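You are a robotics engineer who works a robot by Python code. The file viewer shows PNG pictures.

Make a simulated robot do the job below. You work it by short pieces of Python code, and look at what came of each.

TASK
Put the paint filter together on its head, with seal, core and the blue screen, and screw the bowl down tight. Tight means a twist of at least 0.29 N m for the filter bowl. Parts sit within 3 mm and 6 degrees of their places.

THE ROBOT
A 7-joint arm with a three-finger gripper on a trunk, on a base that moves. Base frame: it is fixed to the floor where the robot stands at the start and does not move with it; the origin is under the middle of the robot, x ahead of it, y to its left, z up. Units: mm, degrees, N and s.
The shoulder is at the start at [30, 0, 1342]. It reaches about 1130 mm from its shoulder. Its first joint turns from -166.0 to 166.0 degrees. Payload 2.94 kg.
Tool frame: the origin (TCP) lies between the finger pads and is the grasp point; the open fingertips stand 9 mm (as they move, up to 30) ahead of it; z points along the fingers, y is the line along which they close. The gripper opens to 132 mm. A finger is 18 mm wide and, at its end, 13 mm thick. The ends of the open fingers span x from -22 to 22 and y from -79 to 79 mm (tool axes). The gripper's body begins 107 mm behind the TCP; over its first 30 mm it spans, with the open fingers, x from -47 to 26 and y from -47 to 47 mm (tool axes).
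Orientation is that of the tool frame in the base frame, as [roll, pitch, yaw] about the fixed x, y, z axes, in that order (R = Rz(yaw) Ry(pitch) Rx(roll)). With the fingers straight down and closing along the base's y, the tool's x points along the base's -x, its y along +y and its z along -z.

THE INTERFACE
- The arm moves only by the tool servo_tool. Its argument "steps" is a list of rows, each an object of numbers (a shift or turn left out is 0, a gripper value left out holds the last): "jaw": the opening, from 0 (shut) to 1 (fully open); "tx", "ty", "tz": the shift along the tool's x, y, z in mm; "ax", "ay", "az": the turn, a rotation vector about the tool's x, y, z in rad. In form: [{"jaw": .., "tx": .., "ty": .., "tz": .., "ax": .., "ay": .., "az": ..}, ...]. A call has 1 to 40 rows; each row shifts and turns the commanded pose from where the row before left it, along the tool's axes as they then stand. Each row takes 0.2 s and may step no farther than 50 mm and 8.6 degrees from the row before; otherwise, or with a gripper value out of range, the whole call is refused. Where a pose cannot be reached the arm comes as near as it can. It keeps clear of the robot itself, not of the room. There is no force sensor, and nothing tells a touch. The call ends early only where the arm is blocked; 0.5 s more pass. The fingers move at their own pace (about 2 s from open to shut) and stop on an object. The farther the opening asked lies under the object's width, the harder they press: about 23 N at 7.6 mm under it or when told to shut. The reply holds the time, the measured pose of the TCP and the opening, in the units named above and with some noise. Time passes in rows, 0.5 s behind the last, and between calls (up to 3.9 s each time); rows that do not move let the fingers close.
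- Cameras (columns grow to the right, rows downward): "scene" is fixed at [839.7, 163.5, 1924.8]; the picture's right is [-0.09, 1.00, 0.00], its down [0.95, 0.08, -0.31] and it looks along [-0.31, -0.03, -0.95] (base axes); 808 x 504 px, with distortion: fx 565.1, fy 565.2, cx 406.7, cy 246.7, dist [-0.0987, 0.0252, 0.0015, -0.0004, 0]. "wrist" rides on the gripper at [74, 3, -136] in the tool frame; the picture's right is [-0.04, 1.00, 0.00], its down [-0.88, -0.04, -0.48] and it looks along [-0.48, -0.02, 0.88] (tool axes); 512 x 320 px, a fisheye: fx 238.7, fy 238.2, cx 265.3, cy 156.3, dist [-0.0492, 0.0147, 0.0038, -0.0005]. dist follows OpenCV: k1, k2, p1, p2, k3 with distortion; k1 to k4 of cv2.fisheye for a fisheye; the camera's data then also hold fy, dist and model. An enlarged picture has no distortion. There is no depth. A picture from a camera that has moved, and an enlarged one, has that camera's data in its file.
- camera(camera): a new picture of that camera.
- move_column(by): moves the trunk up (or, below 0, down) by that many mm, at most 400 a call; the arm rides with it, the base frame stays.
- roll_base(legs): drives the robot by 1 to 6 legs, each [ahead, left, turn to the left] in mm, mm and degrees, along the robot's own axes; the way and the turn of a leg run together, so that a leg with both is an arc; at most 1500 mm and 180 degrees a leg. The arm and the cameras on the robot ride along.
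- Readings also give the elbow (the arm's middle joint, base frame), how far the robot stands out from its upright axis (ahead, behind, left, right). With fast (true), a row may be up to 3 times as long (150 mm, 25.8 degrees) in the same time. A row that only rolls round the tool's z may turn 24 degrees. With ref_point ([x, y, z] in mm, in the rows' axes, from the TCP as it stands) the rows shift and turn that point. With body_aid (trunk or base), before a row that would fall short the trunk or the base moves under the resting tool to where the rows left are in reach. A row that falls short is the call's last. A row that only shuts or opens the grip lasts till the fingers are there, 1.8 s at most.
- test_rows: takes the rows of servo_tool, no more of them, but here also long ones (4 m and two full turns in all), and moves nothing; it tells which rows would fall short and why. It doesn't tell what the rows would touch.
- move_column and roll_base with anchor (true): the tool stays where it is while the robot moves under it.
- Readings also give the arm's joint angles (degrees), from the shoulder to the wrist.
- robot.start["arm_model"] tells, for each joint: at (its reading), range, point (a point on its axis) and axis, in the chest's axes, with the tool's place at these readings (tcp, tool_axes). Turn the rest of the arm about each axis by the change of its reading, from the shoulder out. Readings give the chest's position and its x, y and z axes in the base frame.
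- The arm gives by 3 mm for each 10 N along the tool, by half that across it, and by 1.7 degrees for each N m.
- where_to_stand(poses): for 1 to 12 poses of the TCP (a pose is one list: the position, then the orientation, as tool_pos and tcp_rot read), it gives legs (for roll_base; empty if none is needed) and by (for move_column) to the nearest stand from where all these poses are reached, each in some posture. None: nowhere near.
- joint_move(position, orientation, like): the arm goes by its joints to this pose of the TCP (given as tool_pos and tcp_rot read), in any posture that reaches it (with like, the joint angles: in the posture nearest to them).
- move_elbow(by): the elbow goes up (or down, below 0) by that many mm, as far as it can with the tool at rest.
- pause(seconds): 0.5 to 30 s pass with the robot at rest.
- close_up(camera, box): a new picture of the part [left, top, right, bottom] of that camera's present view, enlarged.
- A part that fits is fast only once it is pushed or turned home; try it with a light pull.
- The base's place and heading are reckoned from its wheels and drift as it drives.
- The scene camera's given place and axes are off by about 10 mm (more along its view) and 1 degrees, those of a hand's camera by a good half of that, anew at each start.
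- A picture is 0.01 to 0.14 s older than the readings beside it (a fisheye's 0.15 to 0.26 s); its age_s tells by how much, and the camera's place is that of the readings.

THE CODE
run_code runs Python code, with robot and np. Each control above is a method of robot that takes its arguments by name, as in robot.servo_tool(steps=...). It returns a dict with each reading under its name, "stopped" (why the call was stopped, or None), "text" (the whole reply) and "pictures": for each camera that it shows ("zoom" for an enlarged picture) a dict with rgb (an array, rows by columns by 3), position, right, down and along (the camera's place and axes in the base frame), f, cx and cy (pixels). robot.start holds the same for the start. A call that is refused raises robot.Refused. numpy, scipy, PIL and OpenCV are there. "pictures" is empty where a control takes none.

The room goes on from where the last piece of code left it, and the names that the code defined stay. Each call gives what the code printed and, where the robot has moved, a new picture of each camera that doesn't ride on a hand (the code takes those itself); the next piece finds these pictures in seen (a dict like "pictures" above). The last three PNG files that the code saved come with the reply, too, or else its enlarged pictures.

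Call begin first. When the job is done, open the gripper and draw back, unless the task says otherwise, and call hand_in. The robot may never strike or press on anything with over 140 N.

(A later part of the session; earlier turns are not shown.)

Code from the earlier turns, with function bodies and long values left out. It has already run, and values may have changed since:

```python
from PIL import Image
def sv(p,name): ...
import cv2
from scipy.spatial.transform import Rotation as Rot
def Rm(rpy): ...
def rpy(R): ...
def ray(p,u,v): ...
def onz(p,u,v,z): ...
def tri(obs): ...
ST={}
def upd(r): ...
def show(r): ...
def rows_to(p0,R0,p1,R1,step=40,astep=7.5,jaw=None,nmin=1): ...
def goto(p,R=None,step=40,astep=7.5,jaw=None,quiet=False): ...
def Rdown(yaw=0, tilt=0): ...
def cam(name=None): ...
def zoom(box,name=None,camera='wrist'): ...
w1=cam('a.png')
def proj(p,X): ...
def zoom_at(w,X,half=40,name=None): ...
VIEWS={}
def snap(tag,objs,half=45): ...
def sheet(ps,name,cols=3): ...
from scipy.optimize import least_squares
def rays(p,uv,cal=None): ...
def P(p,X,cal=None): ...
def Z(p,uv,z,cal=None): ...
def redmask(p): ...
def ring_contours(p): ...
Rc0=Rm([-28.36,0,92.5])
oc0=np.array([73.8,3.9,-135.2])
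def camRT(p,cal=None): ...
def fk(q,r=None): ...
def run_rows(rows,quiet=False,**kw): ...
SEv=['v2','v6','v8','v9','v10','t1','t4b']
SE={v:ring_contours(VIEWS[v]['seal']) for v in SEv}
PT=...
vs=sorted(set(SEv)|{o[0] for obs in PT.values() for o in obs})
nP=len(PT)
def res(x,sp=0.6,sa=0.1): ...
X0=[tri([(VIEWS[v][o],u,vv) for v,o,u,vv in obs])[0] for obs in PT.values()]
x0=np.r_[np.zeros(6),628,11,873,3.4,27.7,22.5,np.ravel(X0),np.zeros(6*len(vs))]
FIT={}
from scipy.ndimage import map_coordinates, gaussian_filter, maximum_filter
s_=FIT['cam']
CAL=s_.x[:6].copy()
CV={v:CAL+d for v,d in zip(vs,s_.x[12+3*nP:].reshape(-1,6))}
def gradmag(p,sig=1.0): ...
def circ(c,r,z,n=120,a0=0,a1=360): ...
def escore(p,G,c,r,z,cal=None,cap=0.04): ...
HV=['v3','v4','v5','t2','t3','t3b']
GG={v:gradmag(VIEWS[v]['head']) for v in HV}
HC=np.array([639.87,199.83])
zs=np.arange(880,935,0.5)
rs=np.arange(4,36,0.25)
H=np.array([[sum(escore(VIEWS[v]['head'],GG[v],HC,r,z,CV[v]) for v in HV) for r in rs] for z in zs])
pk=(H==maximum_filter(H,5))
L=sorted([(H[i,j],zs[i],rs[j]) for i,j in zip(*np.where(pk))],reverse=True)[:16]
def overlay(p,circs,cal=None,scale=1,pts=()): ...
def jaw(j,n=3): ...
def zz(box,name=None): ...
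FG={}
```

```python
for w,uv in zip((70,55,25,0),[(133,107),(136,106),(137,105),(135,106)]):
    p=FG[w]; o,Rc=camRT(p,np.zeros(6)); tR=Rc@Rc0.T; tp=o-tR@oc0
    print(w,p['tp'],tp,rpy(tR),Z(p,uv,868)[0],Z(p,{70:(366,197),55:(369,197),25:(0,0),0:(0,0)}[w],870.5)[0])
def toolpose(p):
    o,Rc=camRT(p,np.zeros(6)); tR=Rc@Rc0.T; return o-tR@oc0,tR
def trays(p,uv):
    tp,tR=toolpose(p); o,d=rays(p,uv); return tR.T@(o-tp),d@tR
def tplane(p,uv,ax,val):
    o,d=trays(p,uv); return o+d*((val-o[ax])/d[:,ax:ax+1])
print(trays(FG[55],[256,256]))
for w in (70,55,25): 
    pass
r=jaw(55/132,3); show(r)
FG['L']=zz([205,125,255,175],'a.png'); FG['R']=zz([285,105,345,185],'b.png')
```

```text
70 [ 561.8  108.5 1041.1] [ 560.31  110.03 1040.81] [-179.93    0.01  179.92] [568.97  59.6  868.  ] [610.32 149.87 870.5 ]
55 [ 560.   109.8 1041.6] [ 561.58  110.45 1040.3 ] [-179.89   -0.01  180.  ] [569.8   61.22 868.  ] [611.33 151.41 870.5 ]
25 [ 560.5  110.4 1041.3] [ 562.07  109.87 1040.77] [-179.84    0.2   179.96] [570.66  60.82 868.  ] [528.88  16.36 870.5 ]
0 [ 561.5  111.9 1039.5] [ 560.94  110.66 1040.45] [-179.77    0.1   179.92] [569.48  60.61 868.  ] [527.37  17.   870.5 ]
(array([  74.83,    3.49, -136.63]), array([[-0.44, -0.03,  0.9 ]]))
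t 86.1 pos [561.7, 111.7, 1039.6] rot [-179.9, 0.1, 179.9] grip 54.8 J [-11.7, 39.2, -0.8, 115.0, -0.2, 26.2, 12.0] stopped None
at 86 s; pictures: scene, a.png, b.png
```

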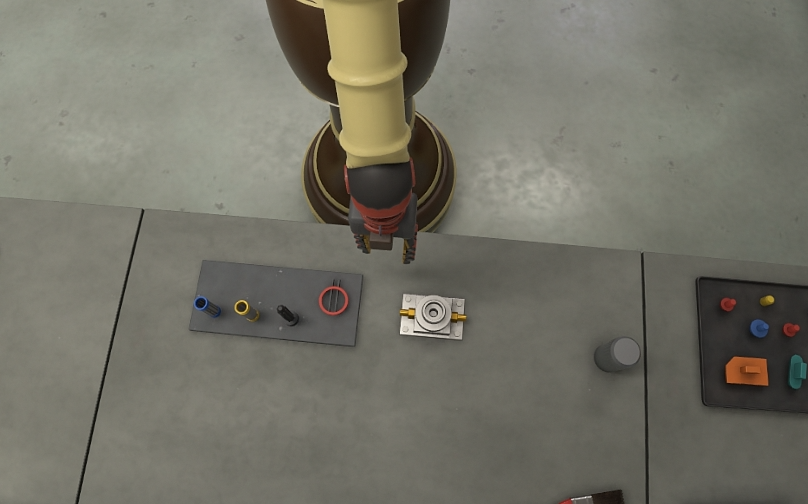

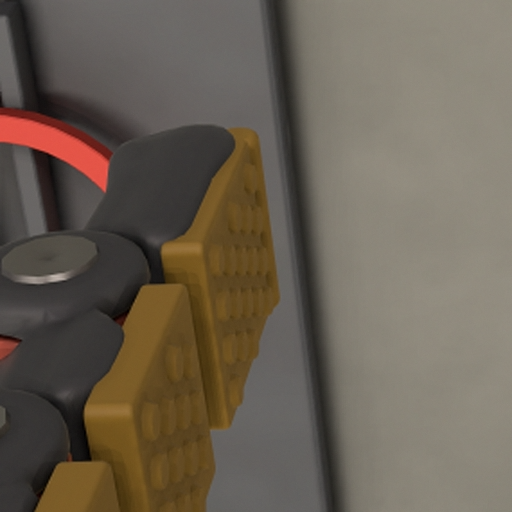

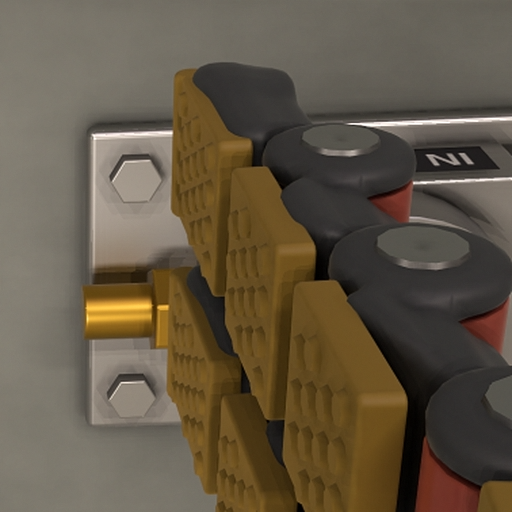

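```python
L=FG['L'];R_=FG['R']
for nm,p,uv,x,y in [('thumb tip +x',L,(257,130),9,-27.4),('thumb tip -x',L,(279,303),-9,-27.4),('thumb base +x',L,(203,245),9,-27.4),('thumb base -x',L,(228,428),-9,-27.4),
                  ('f1 tip +x',R_,(174,73),22,27.4),('f1 tip -x',R_,(171,213),4,27.4),('f2 tip +x',R_,(169,271),-4,27.4),('f2 tip -x',R_,(167,394),-22,27.4),('f1 base +x',R_,(219,145),22,27.4),('f1 base -x',R_,(216,293),4,27.4)]:
    print(nm,tplane(p,uv,0,x)[0],tplane(p,uv,1,y)[0],tplane(p,uv,2,29)[0])
for w,a,b in [(70,(98,210),(426,137)),(55,(646-512,205),(903-512,135)),(25,(202,714-512),(319,652-512))]:
    print(w,tplane(FG[w],a,0,9)[0],tplane(FG[w],b,0,22)[0])
print(0,tplane(FG[0],(767-512,659-512),0,22)[0])
```

```text
thumb tip +x [  9.   -27.34  27.23] [  8.88 -27.4   27.53] [  8.29 -27.68  29.  ]
thumb tip -x [ -9.   -27.44  27.14] [ -8.9  -27.4   26.94] [ -9.95 -27.79  29.  ]
thumb base +x [  9.   -28.4    2.92] [ 11.06 -27.4   -1.44] [ -3.3  -34.35  29.  ]
thumb base -x [ -9.   -28.9    4.02] [ -5.12 -27.4   -2.49] [-23.89 -34.65  29.  ]
f1 tip +x [22.   27.44 26.02] [22.08 27.4  25.76] [21.03 27.88 29.  ]
f1 tip -x [ 4.   27.55 26.71] [ 4.45 27.4  25.69] [ 3.01 27.89 29.  ]
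f2 tip +x [-4.   27.5  26.97] [-3.68 27.4  26.29] [-4.98 27.8  29.  ]
f2 tip -x [-22.    27.62  27.17] [-21.12  27.4   25.68] [-23.08  27.89  29.  ]
f1 base +x [22.   28.62  1.93] [24.57 27.4  -4.8 ] [11.68 33.53 29.  ]
f1 base -x [ 4.   29.33  4.29] [ 9.3  27.4  -6.25] [-8.42 33.87 29.  ]
70 [  9.   -35.01  25.4 ] [22.   34.87 24.24]
55 [  9.   -27.44  27.26] [22.   28.07 26.72]
25 [  9.   -12.55  27.06] [22.   13.03 25.85]
0 [22.   -0.27 23.41]
at 86 s; pictures: none, as the robot has not moved
```

```python
print(tplane(VIEWS['v1']['blue'],(288,191),0,9))
B={'p':np.array([561.1,110.4,1040.6]),'R':Rm([-179.9,0.05,179.9])}
def blend(p,R,g=0.3):
    B['p']=B['p']+g*(p-B['p']); rv=Rot.from_matrix(B['R'].T@R).as_rotvec(); B['R']=B['R']@Rot.from_rotvec(g*rv).as_matrix()
def mv(p=None,R=None,step=35,astep=7,jaw=None,g=0.3,hold=1,quiet=False,d=None):
    if d is not None: p=B['p']+np.array(d,float)
    p=B['p'].copy() if p is None else np.array(p,float); R=B['R'].copy() if R is None else R
    rows=rows_to(B['p'],B['R'],p,R,step,astep,jaw)+[{'tx':0.0}]*hold
    r=run_rows(rows,quiet=True)
    B['p']=p.copy();B['R']=R.copy()
    e=ST['p']-p; er=np.degrees(Rot.from_matrix(ST['R']@R.T).as_rotvec())
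    if not quiet: print('t',r['time_s'],'aim',p,'err',e,'rot err',er,'grip',r['grip_width'],'J',r['joint angles'])
    if np.linalg.norm(e)>6 or r['stopped']: print('LARGE ERROR',r['text'])
    if g: blend(ST['p'],ST['R'],g)
    return r
def tbox(X,half,name=None):
    # close-up round a point given in tool axes
    fake=dict(w1); fake.update(position=oc0,right=Rc0[:,0],down=Rc0[:,1],along=Rc0[:,2])
    u,v=proj(fake,X)[0]
    return zz([max(0,u-half),max(0,v-half),min(512,u+half),min(320,v+half)],name)
def wbox(X,half,name=None): return tbox(B['R'].T@(np.array(X,float)-B['p']),half,name)
SEAL=np.array([628.4,10.4])
mv([*SEAL,1040],Rdown(0),jaw=72/132)
mv([*SEAL,925],Rdown(0))
p=wbox([*SEAL,880],62)
Image.fromarray(overlay(p,[(SEAL,27.5,880),(SEAL,22.35,880)],scale=2)).save('a.png'); print(toolpose(p)[0])
```

```text
[[  9.   -65.51   6.17]]
t 87.6 aim [ 628.4   10.4 1040. ] err [-0.4 -0.6  0.6] rot err [-0.1 -0.1 -0.1] grip 72.0 J [-1.0, 43.8, -1.8, 105.9, -0.1, 31.8, 1.1]
t 89.1 aim [628.4  10.4 925. ] err [-0.4  0.2 -0.6] rot err [-0.2 -0.1 -0.1] grip 72.0 J [-1.0, 53.9, 2.7, 100.2, -0.3, 22.7, 1.3]
[628.72  10.7  923.59]
at 89 s; pictures: scene, a.png
```

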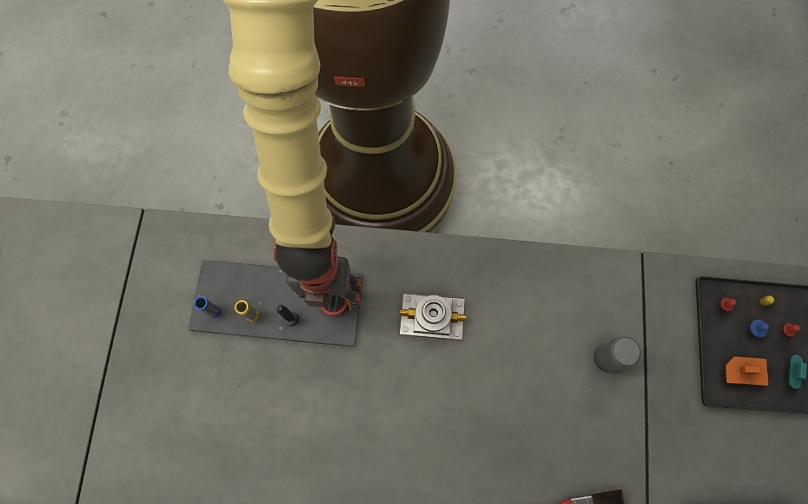

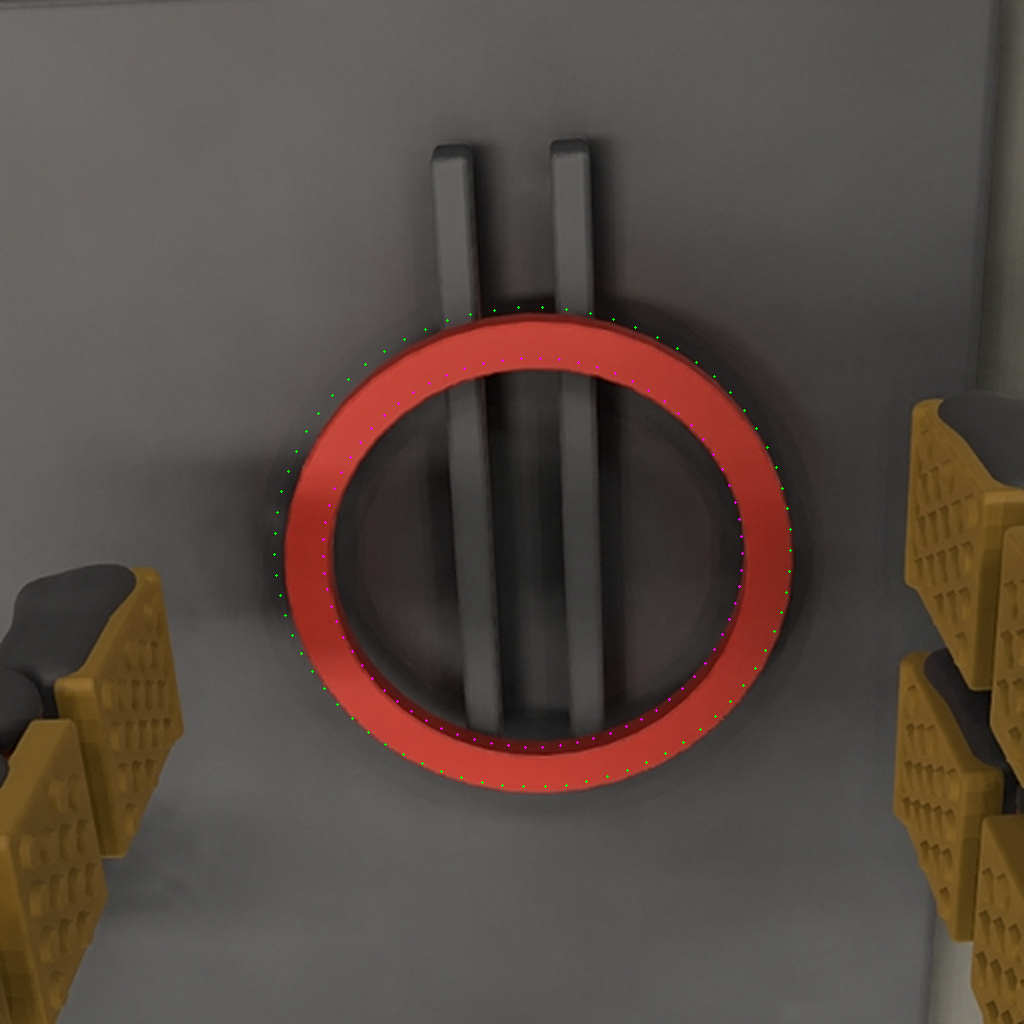

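```python
def red_edges(p):
    m=cv2.resize(cv2.GaussianBlur(redmask(p).astype(np.float32),(0,0),0.8),None,fx=4,fy=4,interpolation=cv2.INTER_LINEAR)>0.5
    cs,h=cv2.findContours(m.astype(np.uint8),cv2.RETR_LIST,cv2.CHAIN_APPROX_NONE)
    cs=[c for c in cs if len(c)>600]
    return np.concatenate([((c[:,0,:]+0.5)/4-0.5)[::12] for c in cs])
def fit_seal(p,c0,tilt=False):
    # centre of the top face in tool axes
    E=red_edges(p); o,d=trays(p,E)
    def rs(x):
        Rr=Rot.from_rotvec(np.radians([x[3],x[4],0])).as_matrix() if tilt else np.eye(3)
        oo=Rr.T@(o-x[:3]); dd=d@Rr
        rt=np.linalg.norm((oo+dd*((0-oo[2])/dd[:,2:3]))[:,:2],axis=1); rb=np.linalg.norm((oo+dd*((3.5-oo[2])/dd[:,2:3]))[:,:2],axis=1)
        a=np.minimum(rt,rb)-27.5; b=np.maximum(rt,rb)-22.33
        return np.where(abs(a)<abs(b),a,b)
    x=np.r_[c0,0,0] if tilt else np.array(c0,float)
    for fs in (1,0.3,0.1): s=least_squares(rs,x,loss='cauchy',f_scale=fs); x=s.x
    return x,np.median(abs(s.fun)),np.mean(abs(s.fun)<0.3)
x,_,_=o_=fit_seal(p,[0,0,45]); print(o_, fit_seal(p,x,True)); print('world',B['p']+B['R']@x)
Sw=B['p']+B['R']@x
mv([Sw[0],Sw[1],Sw[2]+23],Rdown(0),step=8,jaw=66/132,g=0.15)
p=tbox([0,0,23],62,'a.png'); print(fit_seal(p,[0,0,23]),fit_seal(p,[0,0,23],True))
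```

```text
(array([-1.41,  0.4 , 45.17]), np.float64(0.06678637745977589), np.float64(1.0)) (array([-1.36,  0.39, 44.96, -0.07,  0.3 ]), np.float64(0.06497357999240272), np.float64(1.0))
world [629.72  10.81 879.65]
t 90.2 aim [629.72  10.81 902.65] err [ 1.38 -0.21 -0.55] rot err [ 0.2  0.3 -0. ] grip 65.9 J [-0.8, 56.3, 3.3, 98.3, 0.7, 21.9, 0.3]
(array([ 0.56,  0.02, 21.92]), np.float64(0.062252470584512665), np.float64(0.9979253112033195)) (array([ 0.53,  0.04, 22.01,  0.25, -0.16]), np.float64(0.06536548588667479), np.float64(0.9979253112033195))
at 90 s; pictures: scene, a.png
```

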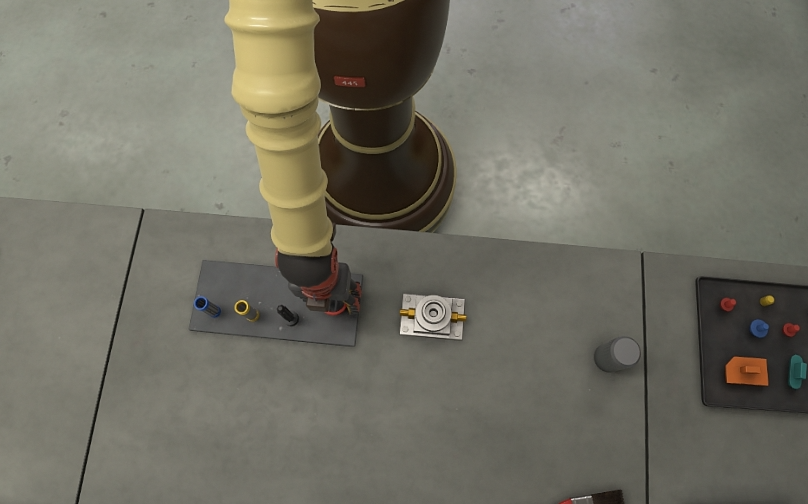

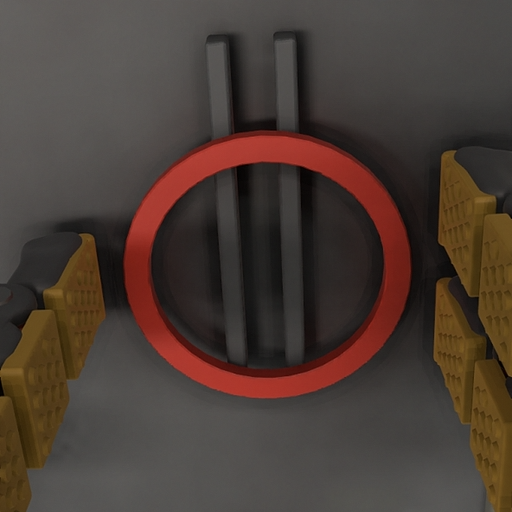

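```python
r=jaw(58/132,2); r=jaw(49.5/132,4); show(r)
p=tbox([0,0,23],62,'a.png'); print(fit_seal(p,[0,0,22],True))
mv(d=[0,0,20],step=6)
p=tbox([0,0,23],62,'b.png'); print(fit_seal(p,[0,0,22],True))
```

```text
t 92.9 pos [630.4, 10.8, 902.5] rot [180.0, 0.2, 179.9] grip 54.4 J [-0.9, 56.2, 3.4, 98.5, 0.4, 21.4, 0.7] stopped None
(array([ 1.47,  0.37, 22.69,  0.23, -0.21]), np.float64(0.0655340503745272), np.float64(0.9834710743801653))
t 94.3 aim [629.92  10.78 922.57] err [-0.52  0.72 -1.27] rot err [-0.03 -0.24 -0.1 ] grip 54.4 J [-0.9, 54.0, 3.2, 99.6, 0.4, 22.7, 0.6]
(array([ 1.31,  0.33, 23.14,  0.14, -0.61]), np.float64(0.08502923039445776), np.float64(0.9420289855072463))
at 94 s; pictures: scene, a.png, b.png
```

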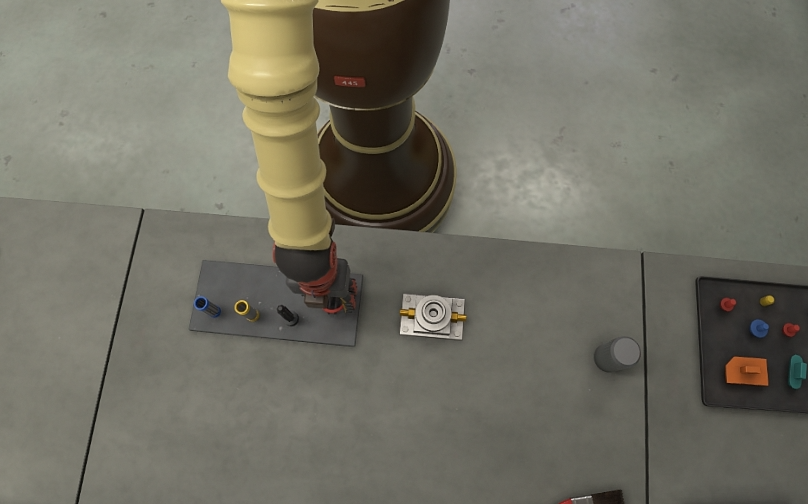

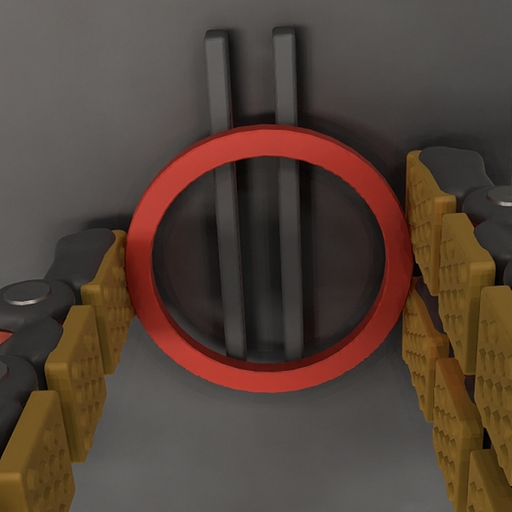

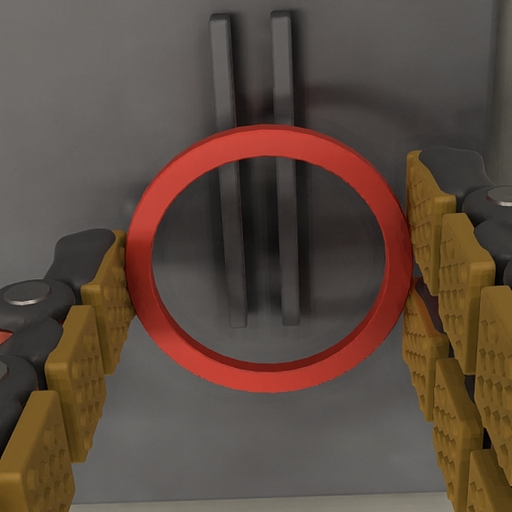

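```python
from scipy.optimize import minimize
HCIR=[]
for r0,z0 in [(16.75,920.5),(32.5,904),(8.5,904),(6.25,902.5),(19.75,920.5),(21.5,918.5)]:
    s=minimize(lambda x:-sum(escore(VIEWS[v]['head'],GG[v],HC,x[0],x[1],CV[v],cap=0.08) for v in HV),[r0,z0],method='Nelder-Mead',options=dict(initial_simplex=np.array([[r0,z0],[r0+.2,z0],[r0,z0+.3]])))
    HCIR.append(tuple(s.x)); print(s.x)
def tcam(p):
    # same picture with its camera given in tool axes
    q=dict(p); q.update(position=oc0,right=Rc0[:,0],down=Rc0[:,1],along=Rc0[:,2]); return q
def bcam(p,pos=None,R=None):
    pos=B['p'] if pos is None else pos; R=B['R'] if R is None else R
    Rc=R@Rc0; q=dict(p); q.update(position=pos+R@oc0,right=Rc[:,0],down=Rc[:,1],along=Rc[:,2]); return q
def fit_head(p,cirs=None,fixz=False):
    # offset of the head from where the believed pose puts it (base axes)
    cirs=cirs or HCIR; q=bcam(p); best=np.zeros(3)
    for sig,st in ((3,1.0),(1.2,0.3)):
        G=gradmag(p,sig)
        f=lambda x:-sum(escore(q,G,HC+x[:2],r,z+(0 if fixz else x[2]),cap=0.08/sig) for r,z in cirs)
        if sig==3:
            c=[np.array([a,b,cc]) for a in np.arange(-3,3.1,.75) for b in np.arange(-3,3.1,.75) for cc in ((0,) if fixz else (-1.5,0,1.5))]
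            best=min(c,key=f)
        s=minimize(f,best,method='Nelder-Mead',options=dict(initial_simplex=np.vstack([best,best+np.eye(3)*st]),xatol=0.02,fatol=1e-4)); best=s.x
    if fixz: best[2]=0
    return best,-s.fun
def show_head(p,off,name,extra=()):
    Image.fromarray(overlay(bcam(p),[(HC+off[:2],r,z+off[2]) for r,z in HCIR]+list(extra),scale=2)).save(name)
sh=np.array([1.4,0.35,22.8])
mv(d=[0,0,65],step=20)
tgt=np.r_[HC,0]-Rdown()@sh
mv([tgt[0],tgt[1],987],Rdown(),step=25)
mv([tgt[0],tgt[1],958],Rdown(),step=10,hold=2)
p=tbox([0,0,35],65); off,sc=fit_head(p); print(off,sc,fit_seal(p,sh,True)); show_head(p,off,'a.png')
```

```text
[ 16.79 920.46]
[ 32.53 904.01]
[  8.42 904.33]
[  6.37 902.39]
[ 19.82 920.38]
[ 21.39 918.65]
t 95.8 aim [629.77  10.99 987.19] err [-0.07 -1.69 -0.09] rot err [-0.02 -0.07 -0.07] grip 54.4 J [-0.8, 47.3, 2.3, 102.5, 0.3, 27.4, 0.6]
t 98.1 aim [641.27 199.48 987.  ] err [-0.37 -0.08  1.1 ] rot err [0.3 0.1 0.4] grip 54.4 J [-18.0, 50.5, 2.1, 94.6, 0.5, 32.4, 17.2]
t 99.3 aim [641.27 199.48 958.  ] err [-2.57  1.12  0.7 ] rot err [0.3 0.1 0.4] grip 54.4 J [-18.0, 52.9, 3.2, 93.3, 0.5, 30.1, 17.2]
[ 0.8  -0.63  0.06] 4.706069630689467 (array([ 1.05,  0.33, 23.86,  0.27, -1.87]), np.float64(0.10127095025751487), np.float64(0.8193832599118943))
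at 99 s; pictures: scene, a.png
```

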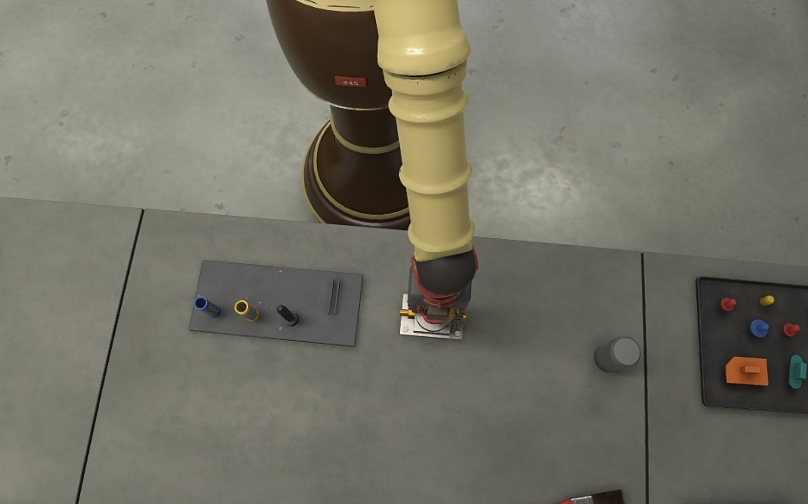

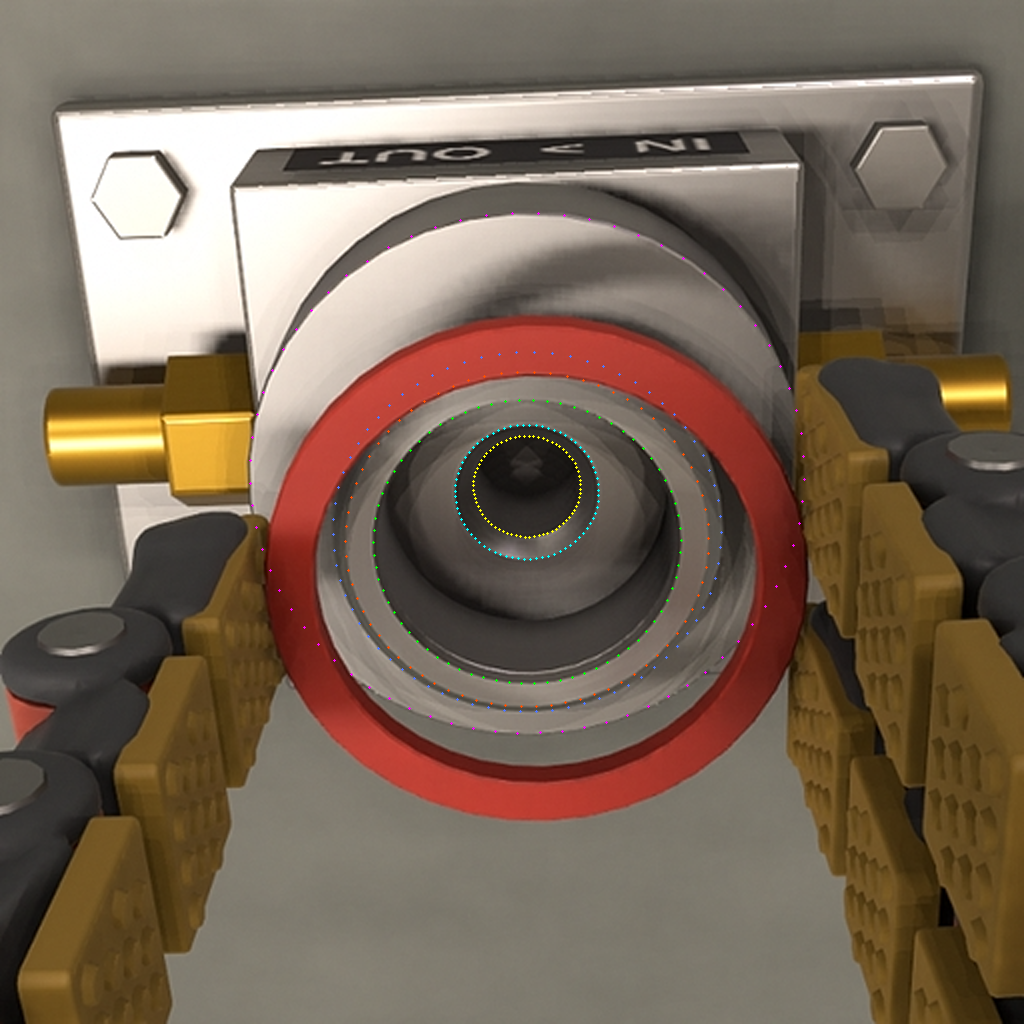

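```python
B['p']=B['p']-off
mv([tgt[0],tgt[1],949],Rdown(),step=4,hold=2,g=0)
p=tbox([0,0,30],60); off,sc=fit_head(p); print(off,sc,fit_seal(p,sh,True))
sw=B['p']+B['R']@sh; print('seal rel head',sw[:2]-HC-off[:2],sw[2]-off[2])
show_head(p,off,'a.png',[(sw,27.5,sw[2]),(sw,22.33,sw[2])])
```

```text
t 100.4 aim [641.27 199.48 949.  ] err [0.43 0.42 0.4 ] rot err [ 0.2 -0.  -0.2] grip 54.4 J [-17.9, 53.9, 3.4, 92.5, 0.5, 29.9, 17.7]
[ 0.05 -0.27 -0.05] 4.803242518886581 (array([ 1.14,  0.35, 23.49,  0.19, -0.6 ]), np.float64(0.0852851333120519), np.float64(0.7695390781563126))
seal rel head [-0.05  0.27] 926.2451769740104
at 100 s; pictures: scene, a.png
```

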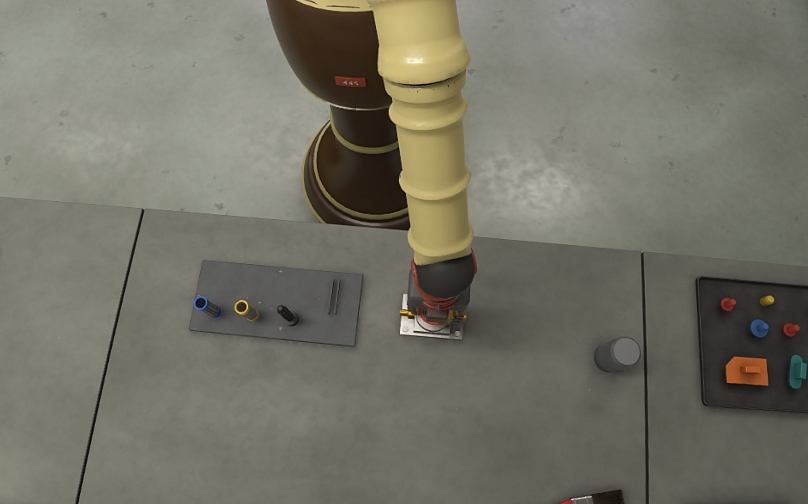

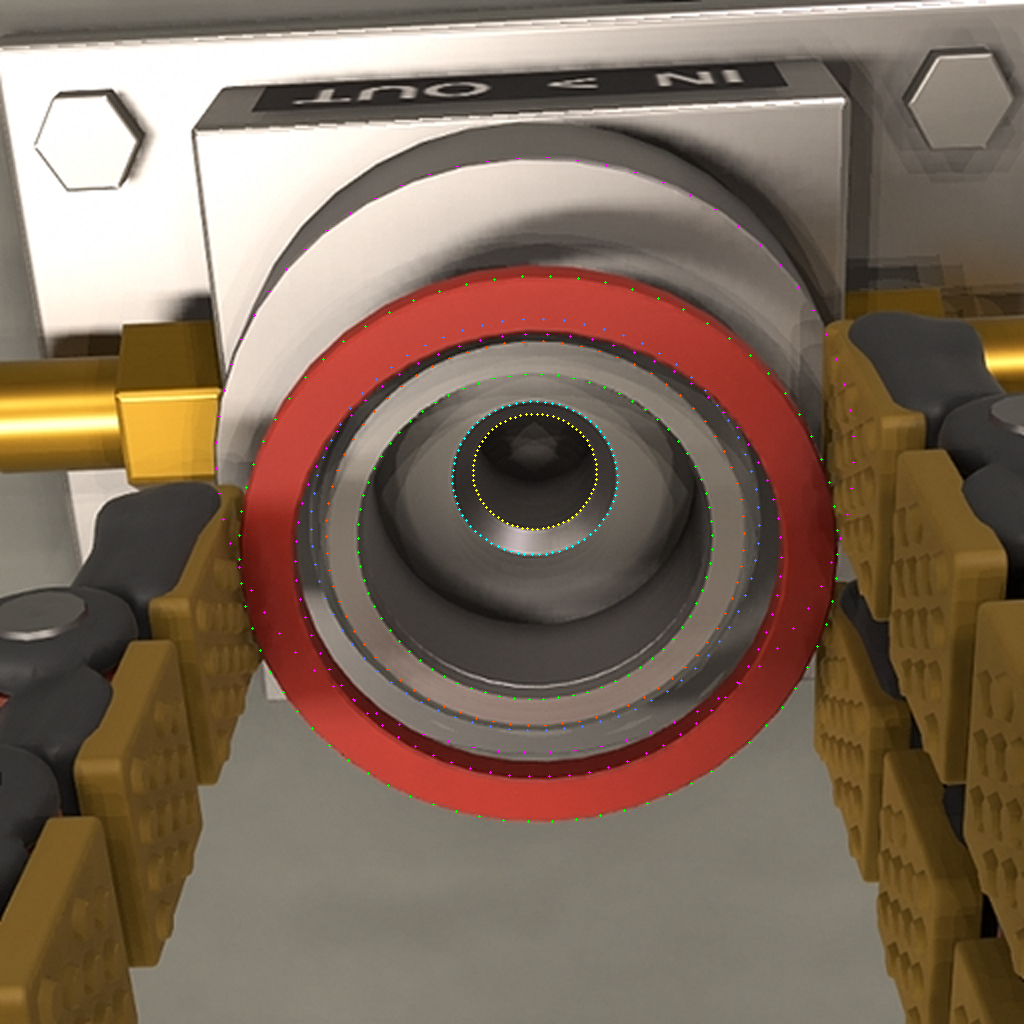

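```python
B['p']=B['p']-off
mv([tgt[0],tgt[1],941],Rdown(),step=2,hold=2,g=0)
p=tbox([0,0,26],60); off,sc=fit_head(p); print(off,sc,fit_seal(p,sh,True)); show_head(p,off,'a.png')
mv([tgt[0],tgt[1],934],Rdown(),step=2,hold=2,g=0)
p=tbox([0,0,26],60); off,sc=fit_head(p); print(off,sc,fit_seal(p,sh,True)); show_head(p,off,'b.png')
```

```text
t 101.9 aim [641.27 199.48 941.  ] err [ 1.43  0.12 -0.3 ] rot err [ 0.2  0.1 -0.2] grip 54.4 J [-17.8, 54.6, 3.7, 91.9, 0.5, 29.4, 17.6]
[ 0.57  0.39 -0.91] 4.903416104457458 (array([ 1.1 ,  0.33, 23.7 ,  0.17, -0.73]), np.float64(0.08320580784348053), np.float64(0.7198581560283688))
t 103.2 aim [641.27 199.48 934.  ] err [ 0.73 -1.08  0.4 ] rot err [ 0.2  0.1 -0.2] grip 54.4 J [-17.8, 55.2, 3.9, 91.5, 0.5, 29.0, 17.5]
[ 0.19  0.86 -0.09] 4.851718298549864 (array([ 1.16,  0.35, 23.7 ,  0.43, -1.03]), np.float64(0.09219889004203807), np.float64(0.7142857142857143))
at 103 s; pictures: scene, a.png, b.png
```

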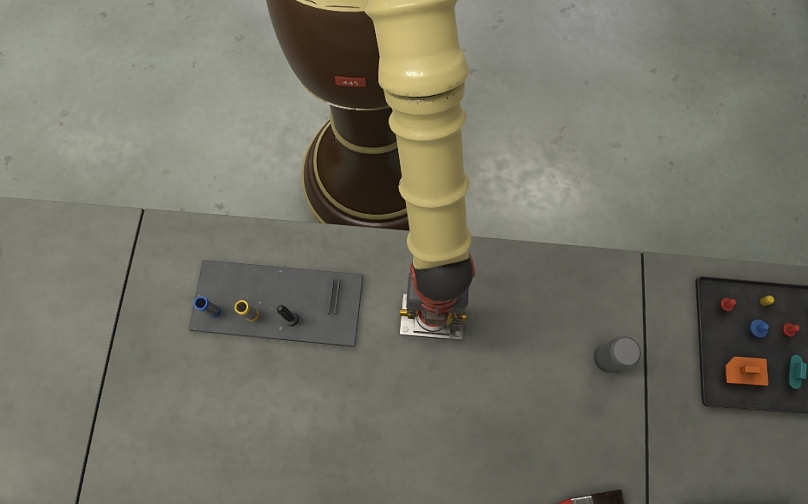

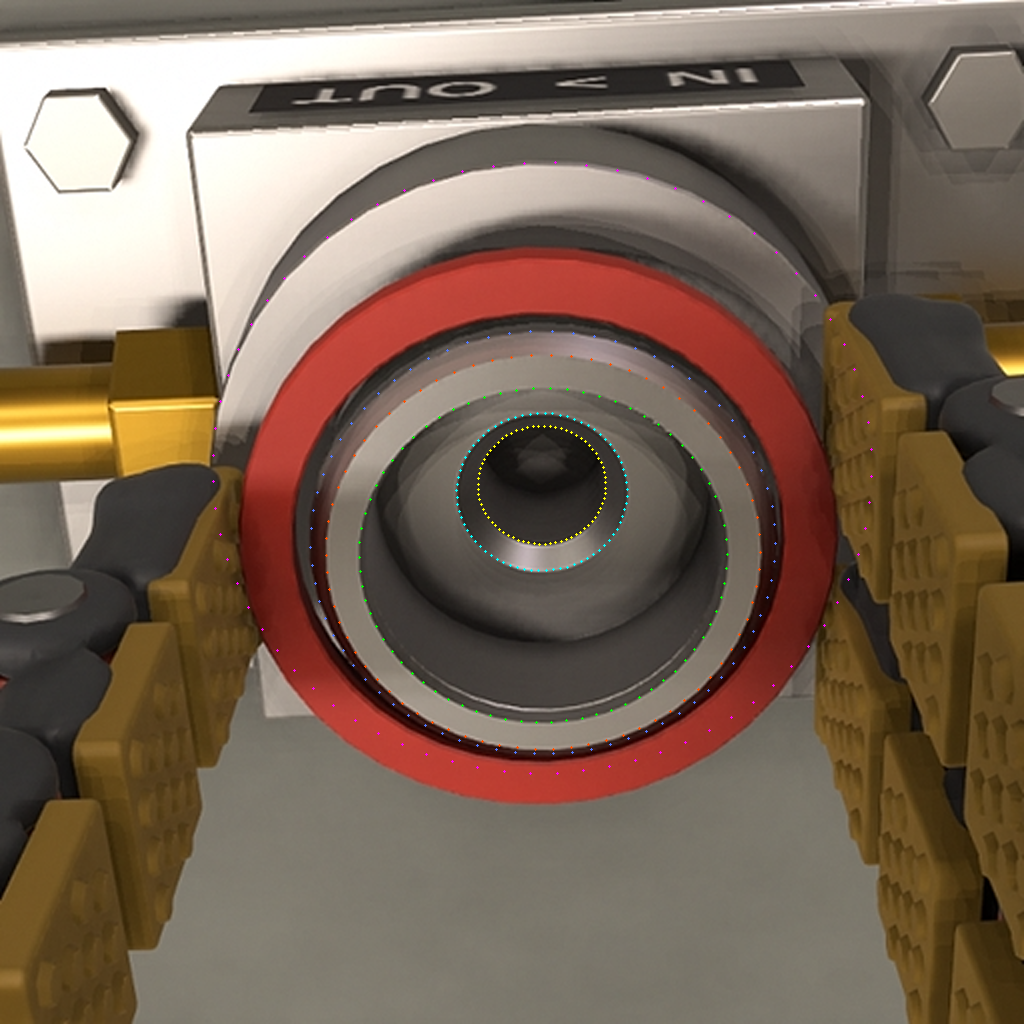

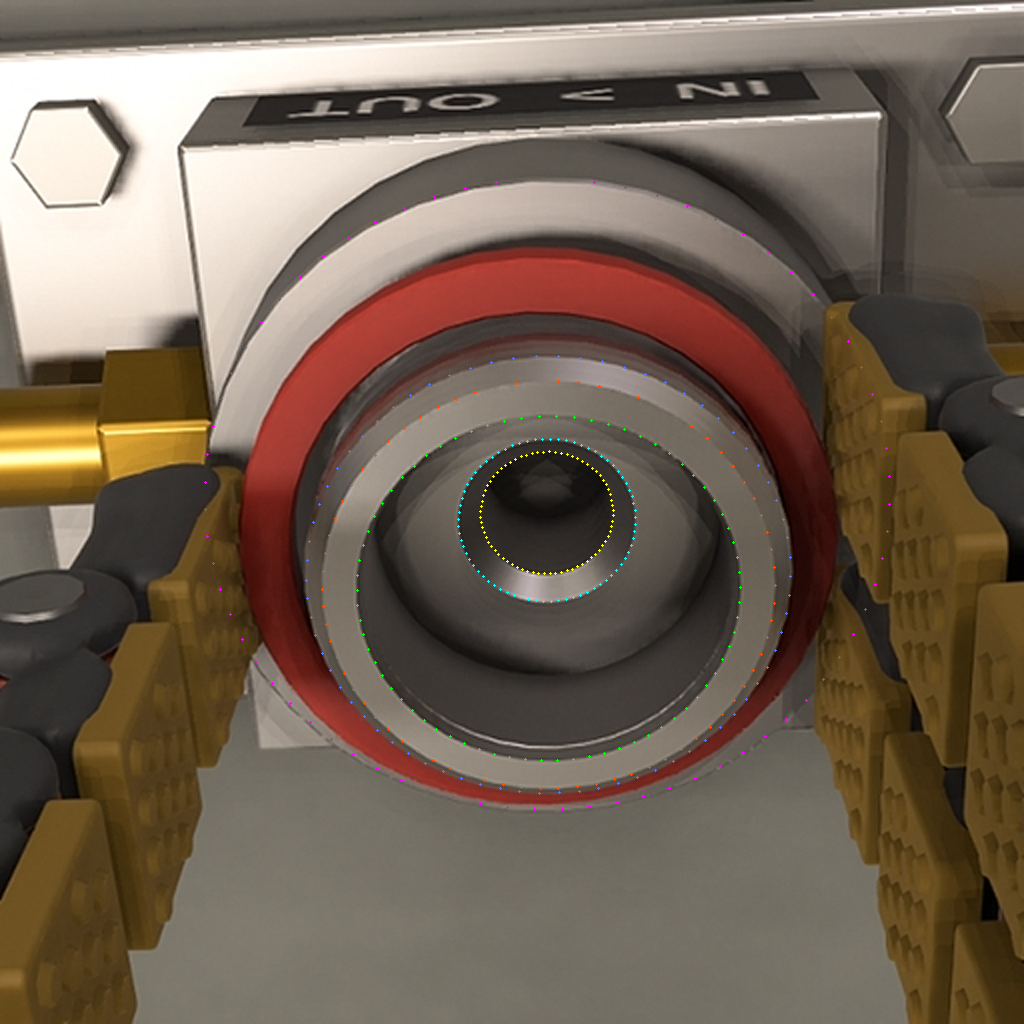

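```python
B['p']=B['p']-off
mv([tgt[0],tgt[1]-0.2,932.8],Rdown(),step=1,hold=2,g=0)
r=jaw(68/132,3); show(r)
p=tbox([0,0,26],60,'a.png')
mv(d=[0,0,60],step=12,g=0.2,hold=2)
p=wbox([*HC,908],55); off,sc=fit_head(p); print(off,sc)
show_head(p,off,'b.png',[(HC+off[:2],27.5,907.5+off[2]),(HC+off[:2],27.5,904+off[2])])
x=fit_seal(p,B['R'].T@(np.r_[HC,907.5]+off-B['p']),True); print(x, B['p']+B['R']@x[0][:3]-off)
```

```text
t 104.1 aim [641.27 199.28 932.8 ] err [ 1.13 -0.08  1.8 ] rot err [ 0.2  0.1 -0.2] grip 54.4 J [-17.9, 55.4, 3.9, 91.4, 0.5, 29.0, 17.6]
t 105.7 pos [642.7, 199.5, 932.0] rot [179.9, -0.1, 179.8] grip 68.4 J [-17.9, 55.5, 3.9, 91.3, 0.4, 29.1, 17.7] stopped None
t 107.3 aim [641.27 199.28 992.8 ] err [0.33 0.32 1.1 ] rot err [ 0.1  0.1 -0.2] grip 68.4 J [-17.9, 49.6, 3.1, 93.8, 0.3, 33.2, 17.7]
[ 1.03 -0.36 -0.18] 5.128783506427677
(array([ 0.21,  0.13, 86.44,  0.6 ,  0.61]), np.float64(0.09579564824543318), np.float64(0.633177570093458)) [640.06 199.87 906.77]
at 107 s; pictures: scene, a.png, b.png
```

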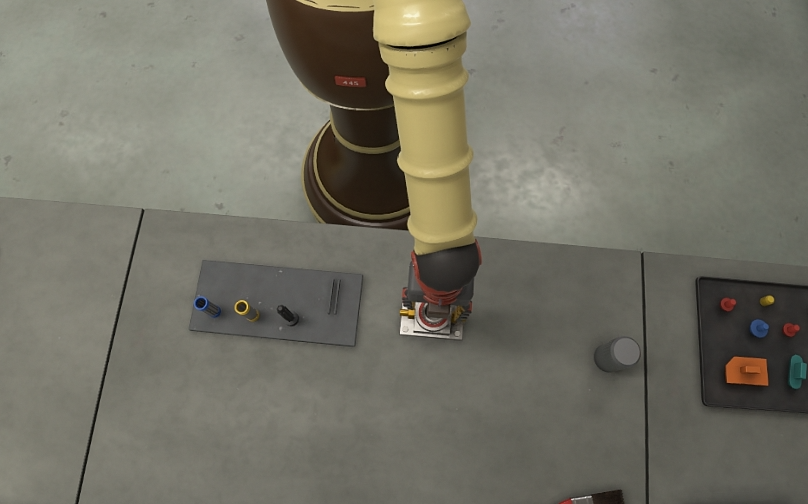

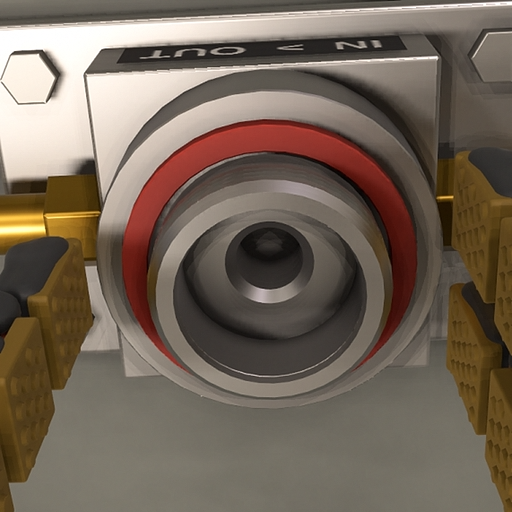

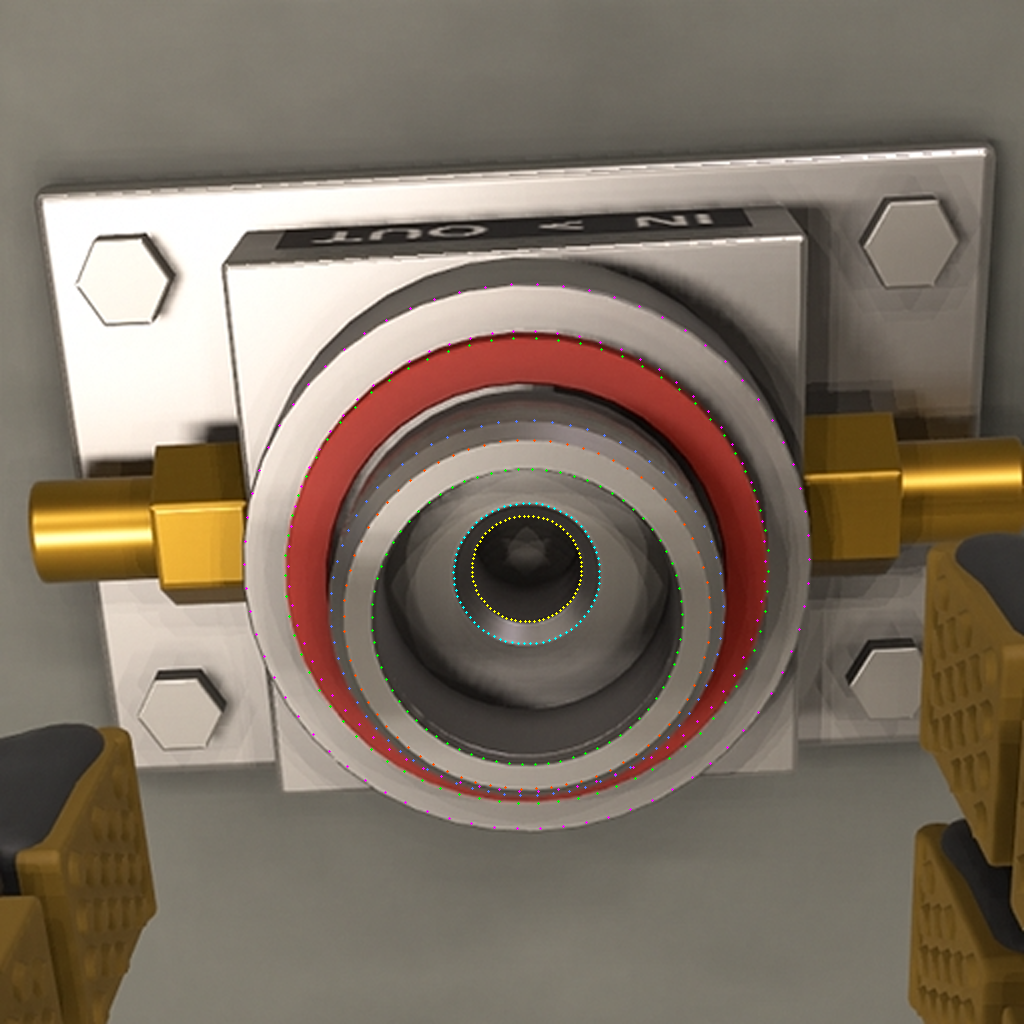

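```python
B['p']=B['p']-off
CORE=np.array([668.45,-65.9]); BLUE=np.array([666.8,-215.1])
def scan(obj,views,c,zs,rs,n=10):
    G={v:gradmag(VIEWS[v][obj]) for v in views}
    H=np.array([[sum(escore(VIEWS[v][obj],G[v],c,r,z,CV[v],cap=0.03) for v in views) for r in rs] for z in zs])
    pk=(H==maximum_filter(H,5)); L=sorted([(H[i,j],zs[i],rs[j]) for i,j in zip(*np.where(pk))],reverse=True)[:n]
    print(np.array(L)); return L
cv_=['v1','v6','v7','v8','v9','v10','t1','t4b']
L1=scan('core',cv_,CORE,np.arange(862,890,.5),np.arange(8,16,.25),4)
L2=scan('core',cv_,CORE,np.arange(955,975,.5),np.arange(2,11,.25),4)
L3=scan('blue',['v6','v7','v8'],BLUE,np.arange(930,955,.5),np.arange(7,15,.25),5)
L4=scan('blue',['v1','v6','v7','v8'],BLUE,np.arange(862,885,.5),np.arange(7,15,.25),3)
sheet([overlay(VIEWS[v]['core'],[(CORE,l[2],l[1]) for l in L1[:2]+L2[:2]],CV[v]) for v in ['v1','v7','t1']]+[overlay(VIEWS[v]['blue'],[(BLUE,l[2],l[1]) for l in L3[:3]+L4[:2]],CV[v]) for v in ['v6','v7','v8']],'a.png',3)
```

```text
[[  5.6  883.5    8.5 ]
 [  5.47 882.    13.75]
 [  5.34 868.5   14.25]
 [  3.68 871.     8.  ]]
[[  7.3  970.5    3.5 ]
 [  5.16 962.     8.  ]
 [  4.83 958.     8.25]
 [  2.42 963.5    2.5 ]]
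[[  2.98 946.5    9.  ]
 [  2.62 948.    10.25]
 [  2.4  945.5   10.5 ]
 [  2.34 946.5   11.5 ]
 [  2.19 936.5   12.25]]
[[  2.81 878.    11.  ]
 [  2.75 867.5   11.75]
 [  2.7  880.    11.25]]
at 107 s; pictures: a.png
```

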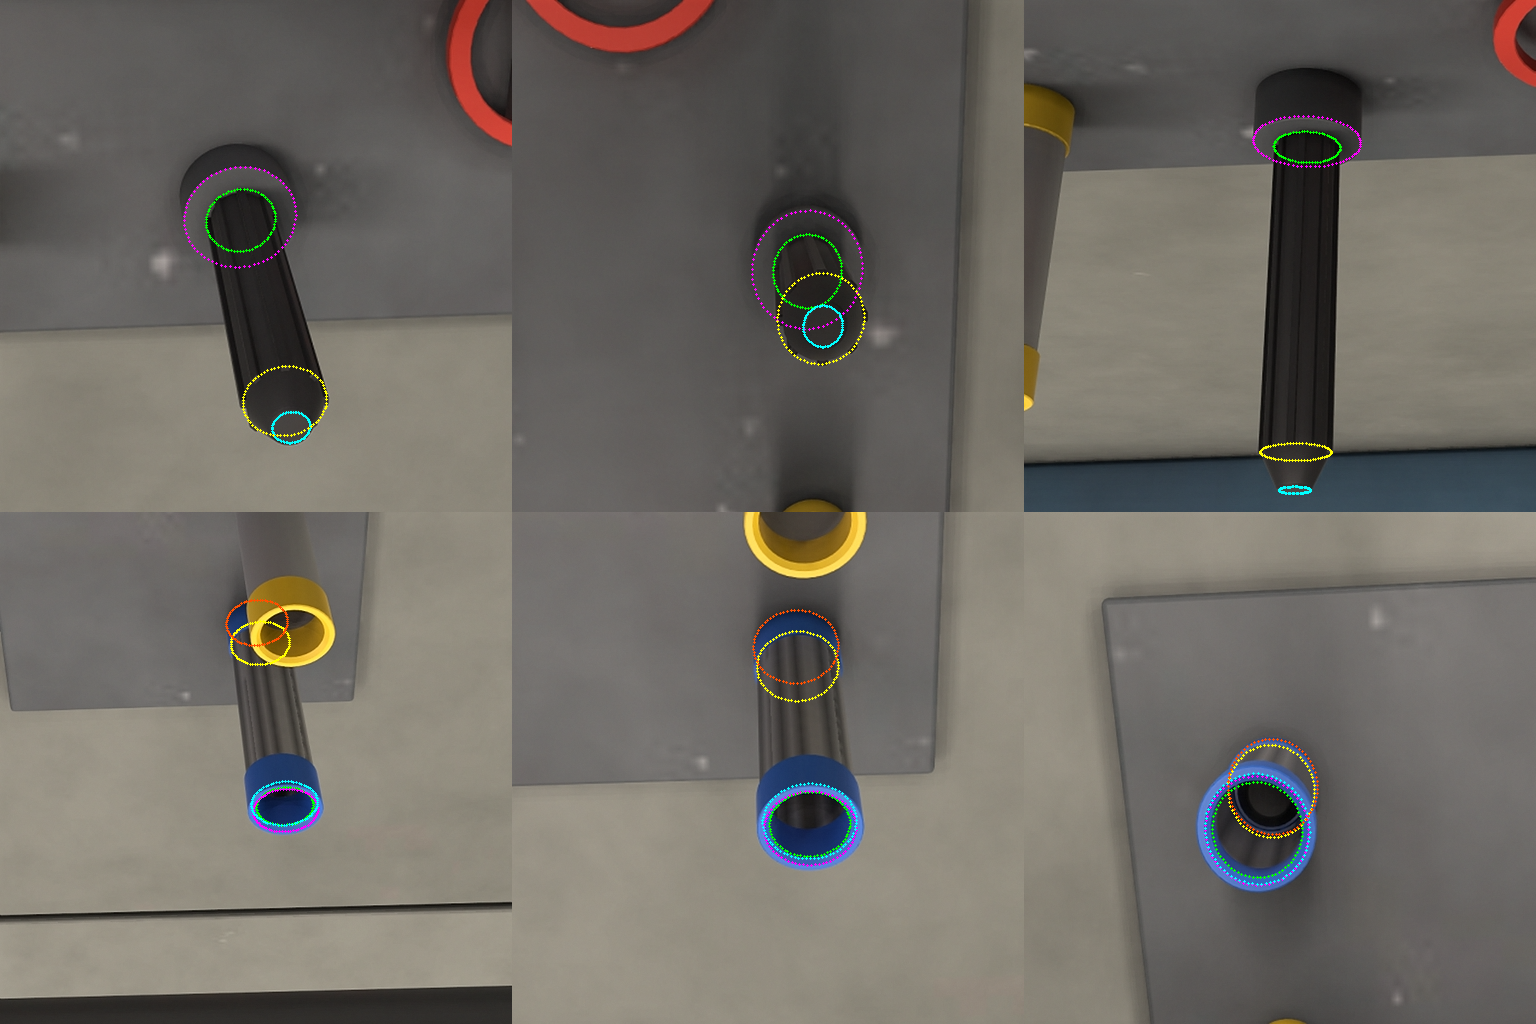

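```python
def fit_circs(p,c,cirs,rng=3,fixz=False,cap=0.05):
    q=bcam(p); best=np.zeros(3); c=np.array(c[:2],float)
    for sig,st in ((3,1.0),(1.2,0.3)):
        G=gradmag(p,sig)
        f=lambda x:-sum(escore(q,G,c+x[:2],r,z+(0 if fixz else x[2]),cap=cap/sig) for r,z in cirs)
        if sig==3:
            cs=[np.array([a,b,cc]) for a in np.arange(-rng,rng+.1,.75) for b in np.arange(-rng,rng+.1,.75) for cc in ((0,) if fixz else (-1.5,0,1.5))]
            best=min(cs,key=f)
        s=minimize(f,best,method='Nelder-Mead',options=dict(initial_simplex=np.vstack([best,best+np.eye(3)*st]),xatol=0.02,fatol=1e-4)); best=s.x
    if fixz: best[2]=0
    return best,-s.fun
def show_c(p,c,cirs,off,name,extra=(),gain=1):
    q=bcam(p); q['rgb']=np.clip(p['rgb']*float(gain),0,255).astype(np.uint8)
    Image.fromarray(overlay(q,[(np.array(c[:2])+off[:2],r,z+off[2]) for r,z in cirs]+list(extra),scale=2)).save(name)
mv(d=[0,0,40],jaw=36/132)
mv([*CORE,1030],Rdown(),hold=2)
mv([*CORE,1008],Rdown(),step=12,hold=2)
CC=[(3.5,970.5),(13.75,882)]
p=wbox([*CORE,930],50); off,sc=fit_circs(p,CORE,CC); print(off,sc,[fit_circs(p,CORE,[c],fixz=True) for c in CC]); show_c(p,CORE,CC,off,'a.png',gain=1.6)
```

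```text
t 108.5 aim [ 640.31  199.71 1033.2 ] err [ 1.29 -1.31  0.6 ] rot err [ 0.08  0.18 -0.16] grip 36.6 J [-17.9, 46.1, 2.3, 95.0, 0.3, 36.4, 17.8]
t 110.8 aim [ 668.45  -65.9  1030.  ] err [ 0.15 -0.7  -1.4 ] rot err [-0.1 -0.2 -0. ] grip 36.6 J [6.0, 45.1, 4.9, 93.7, 0.0, 35.7, -5.9]
t 112.0 aim [ 668.45  -65.9  1008.  ] err [ 0.95 -0.6   0.5 ] rot err [-0.1 -0.2 -0. ] grip 36.6 J [6.0, 46.7, 5.7, 93.0, 0.0, 34.0, -5.8]
[-1.45  0.69  5.  ] 1.416289170018719 [(array([0.51, 0.5 , 0.  ]), np.float64(0.7406794870863879)), (array([-0.13,  0.77,  0.  ]), np.float64(0.6974100566386459))]
at 112 s; pictures: scene, a.png
```

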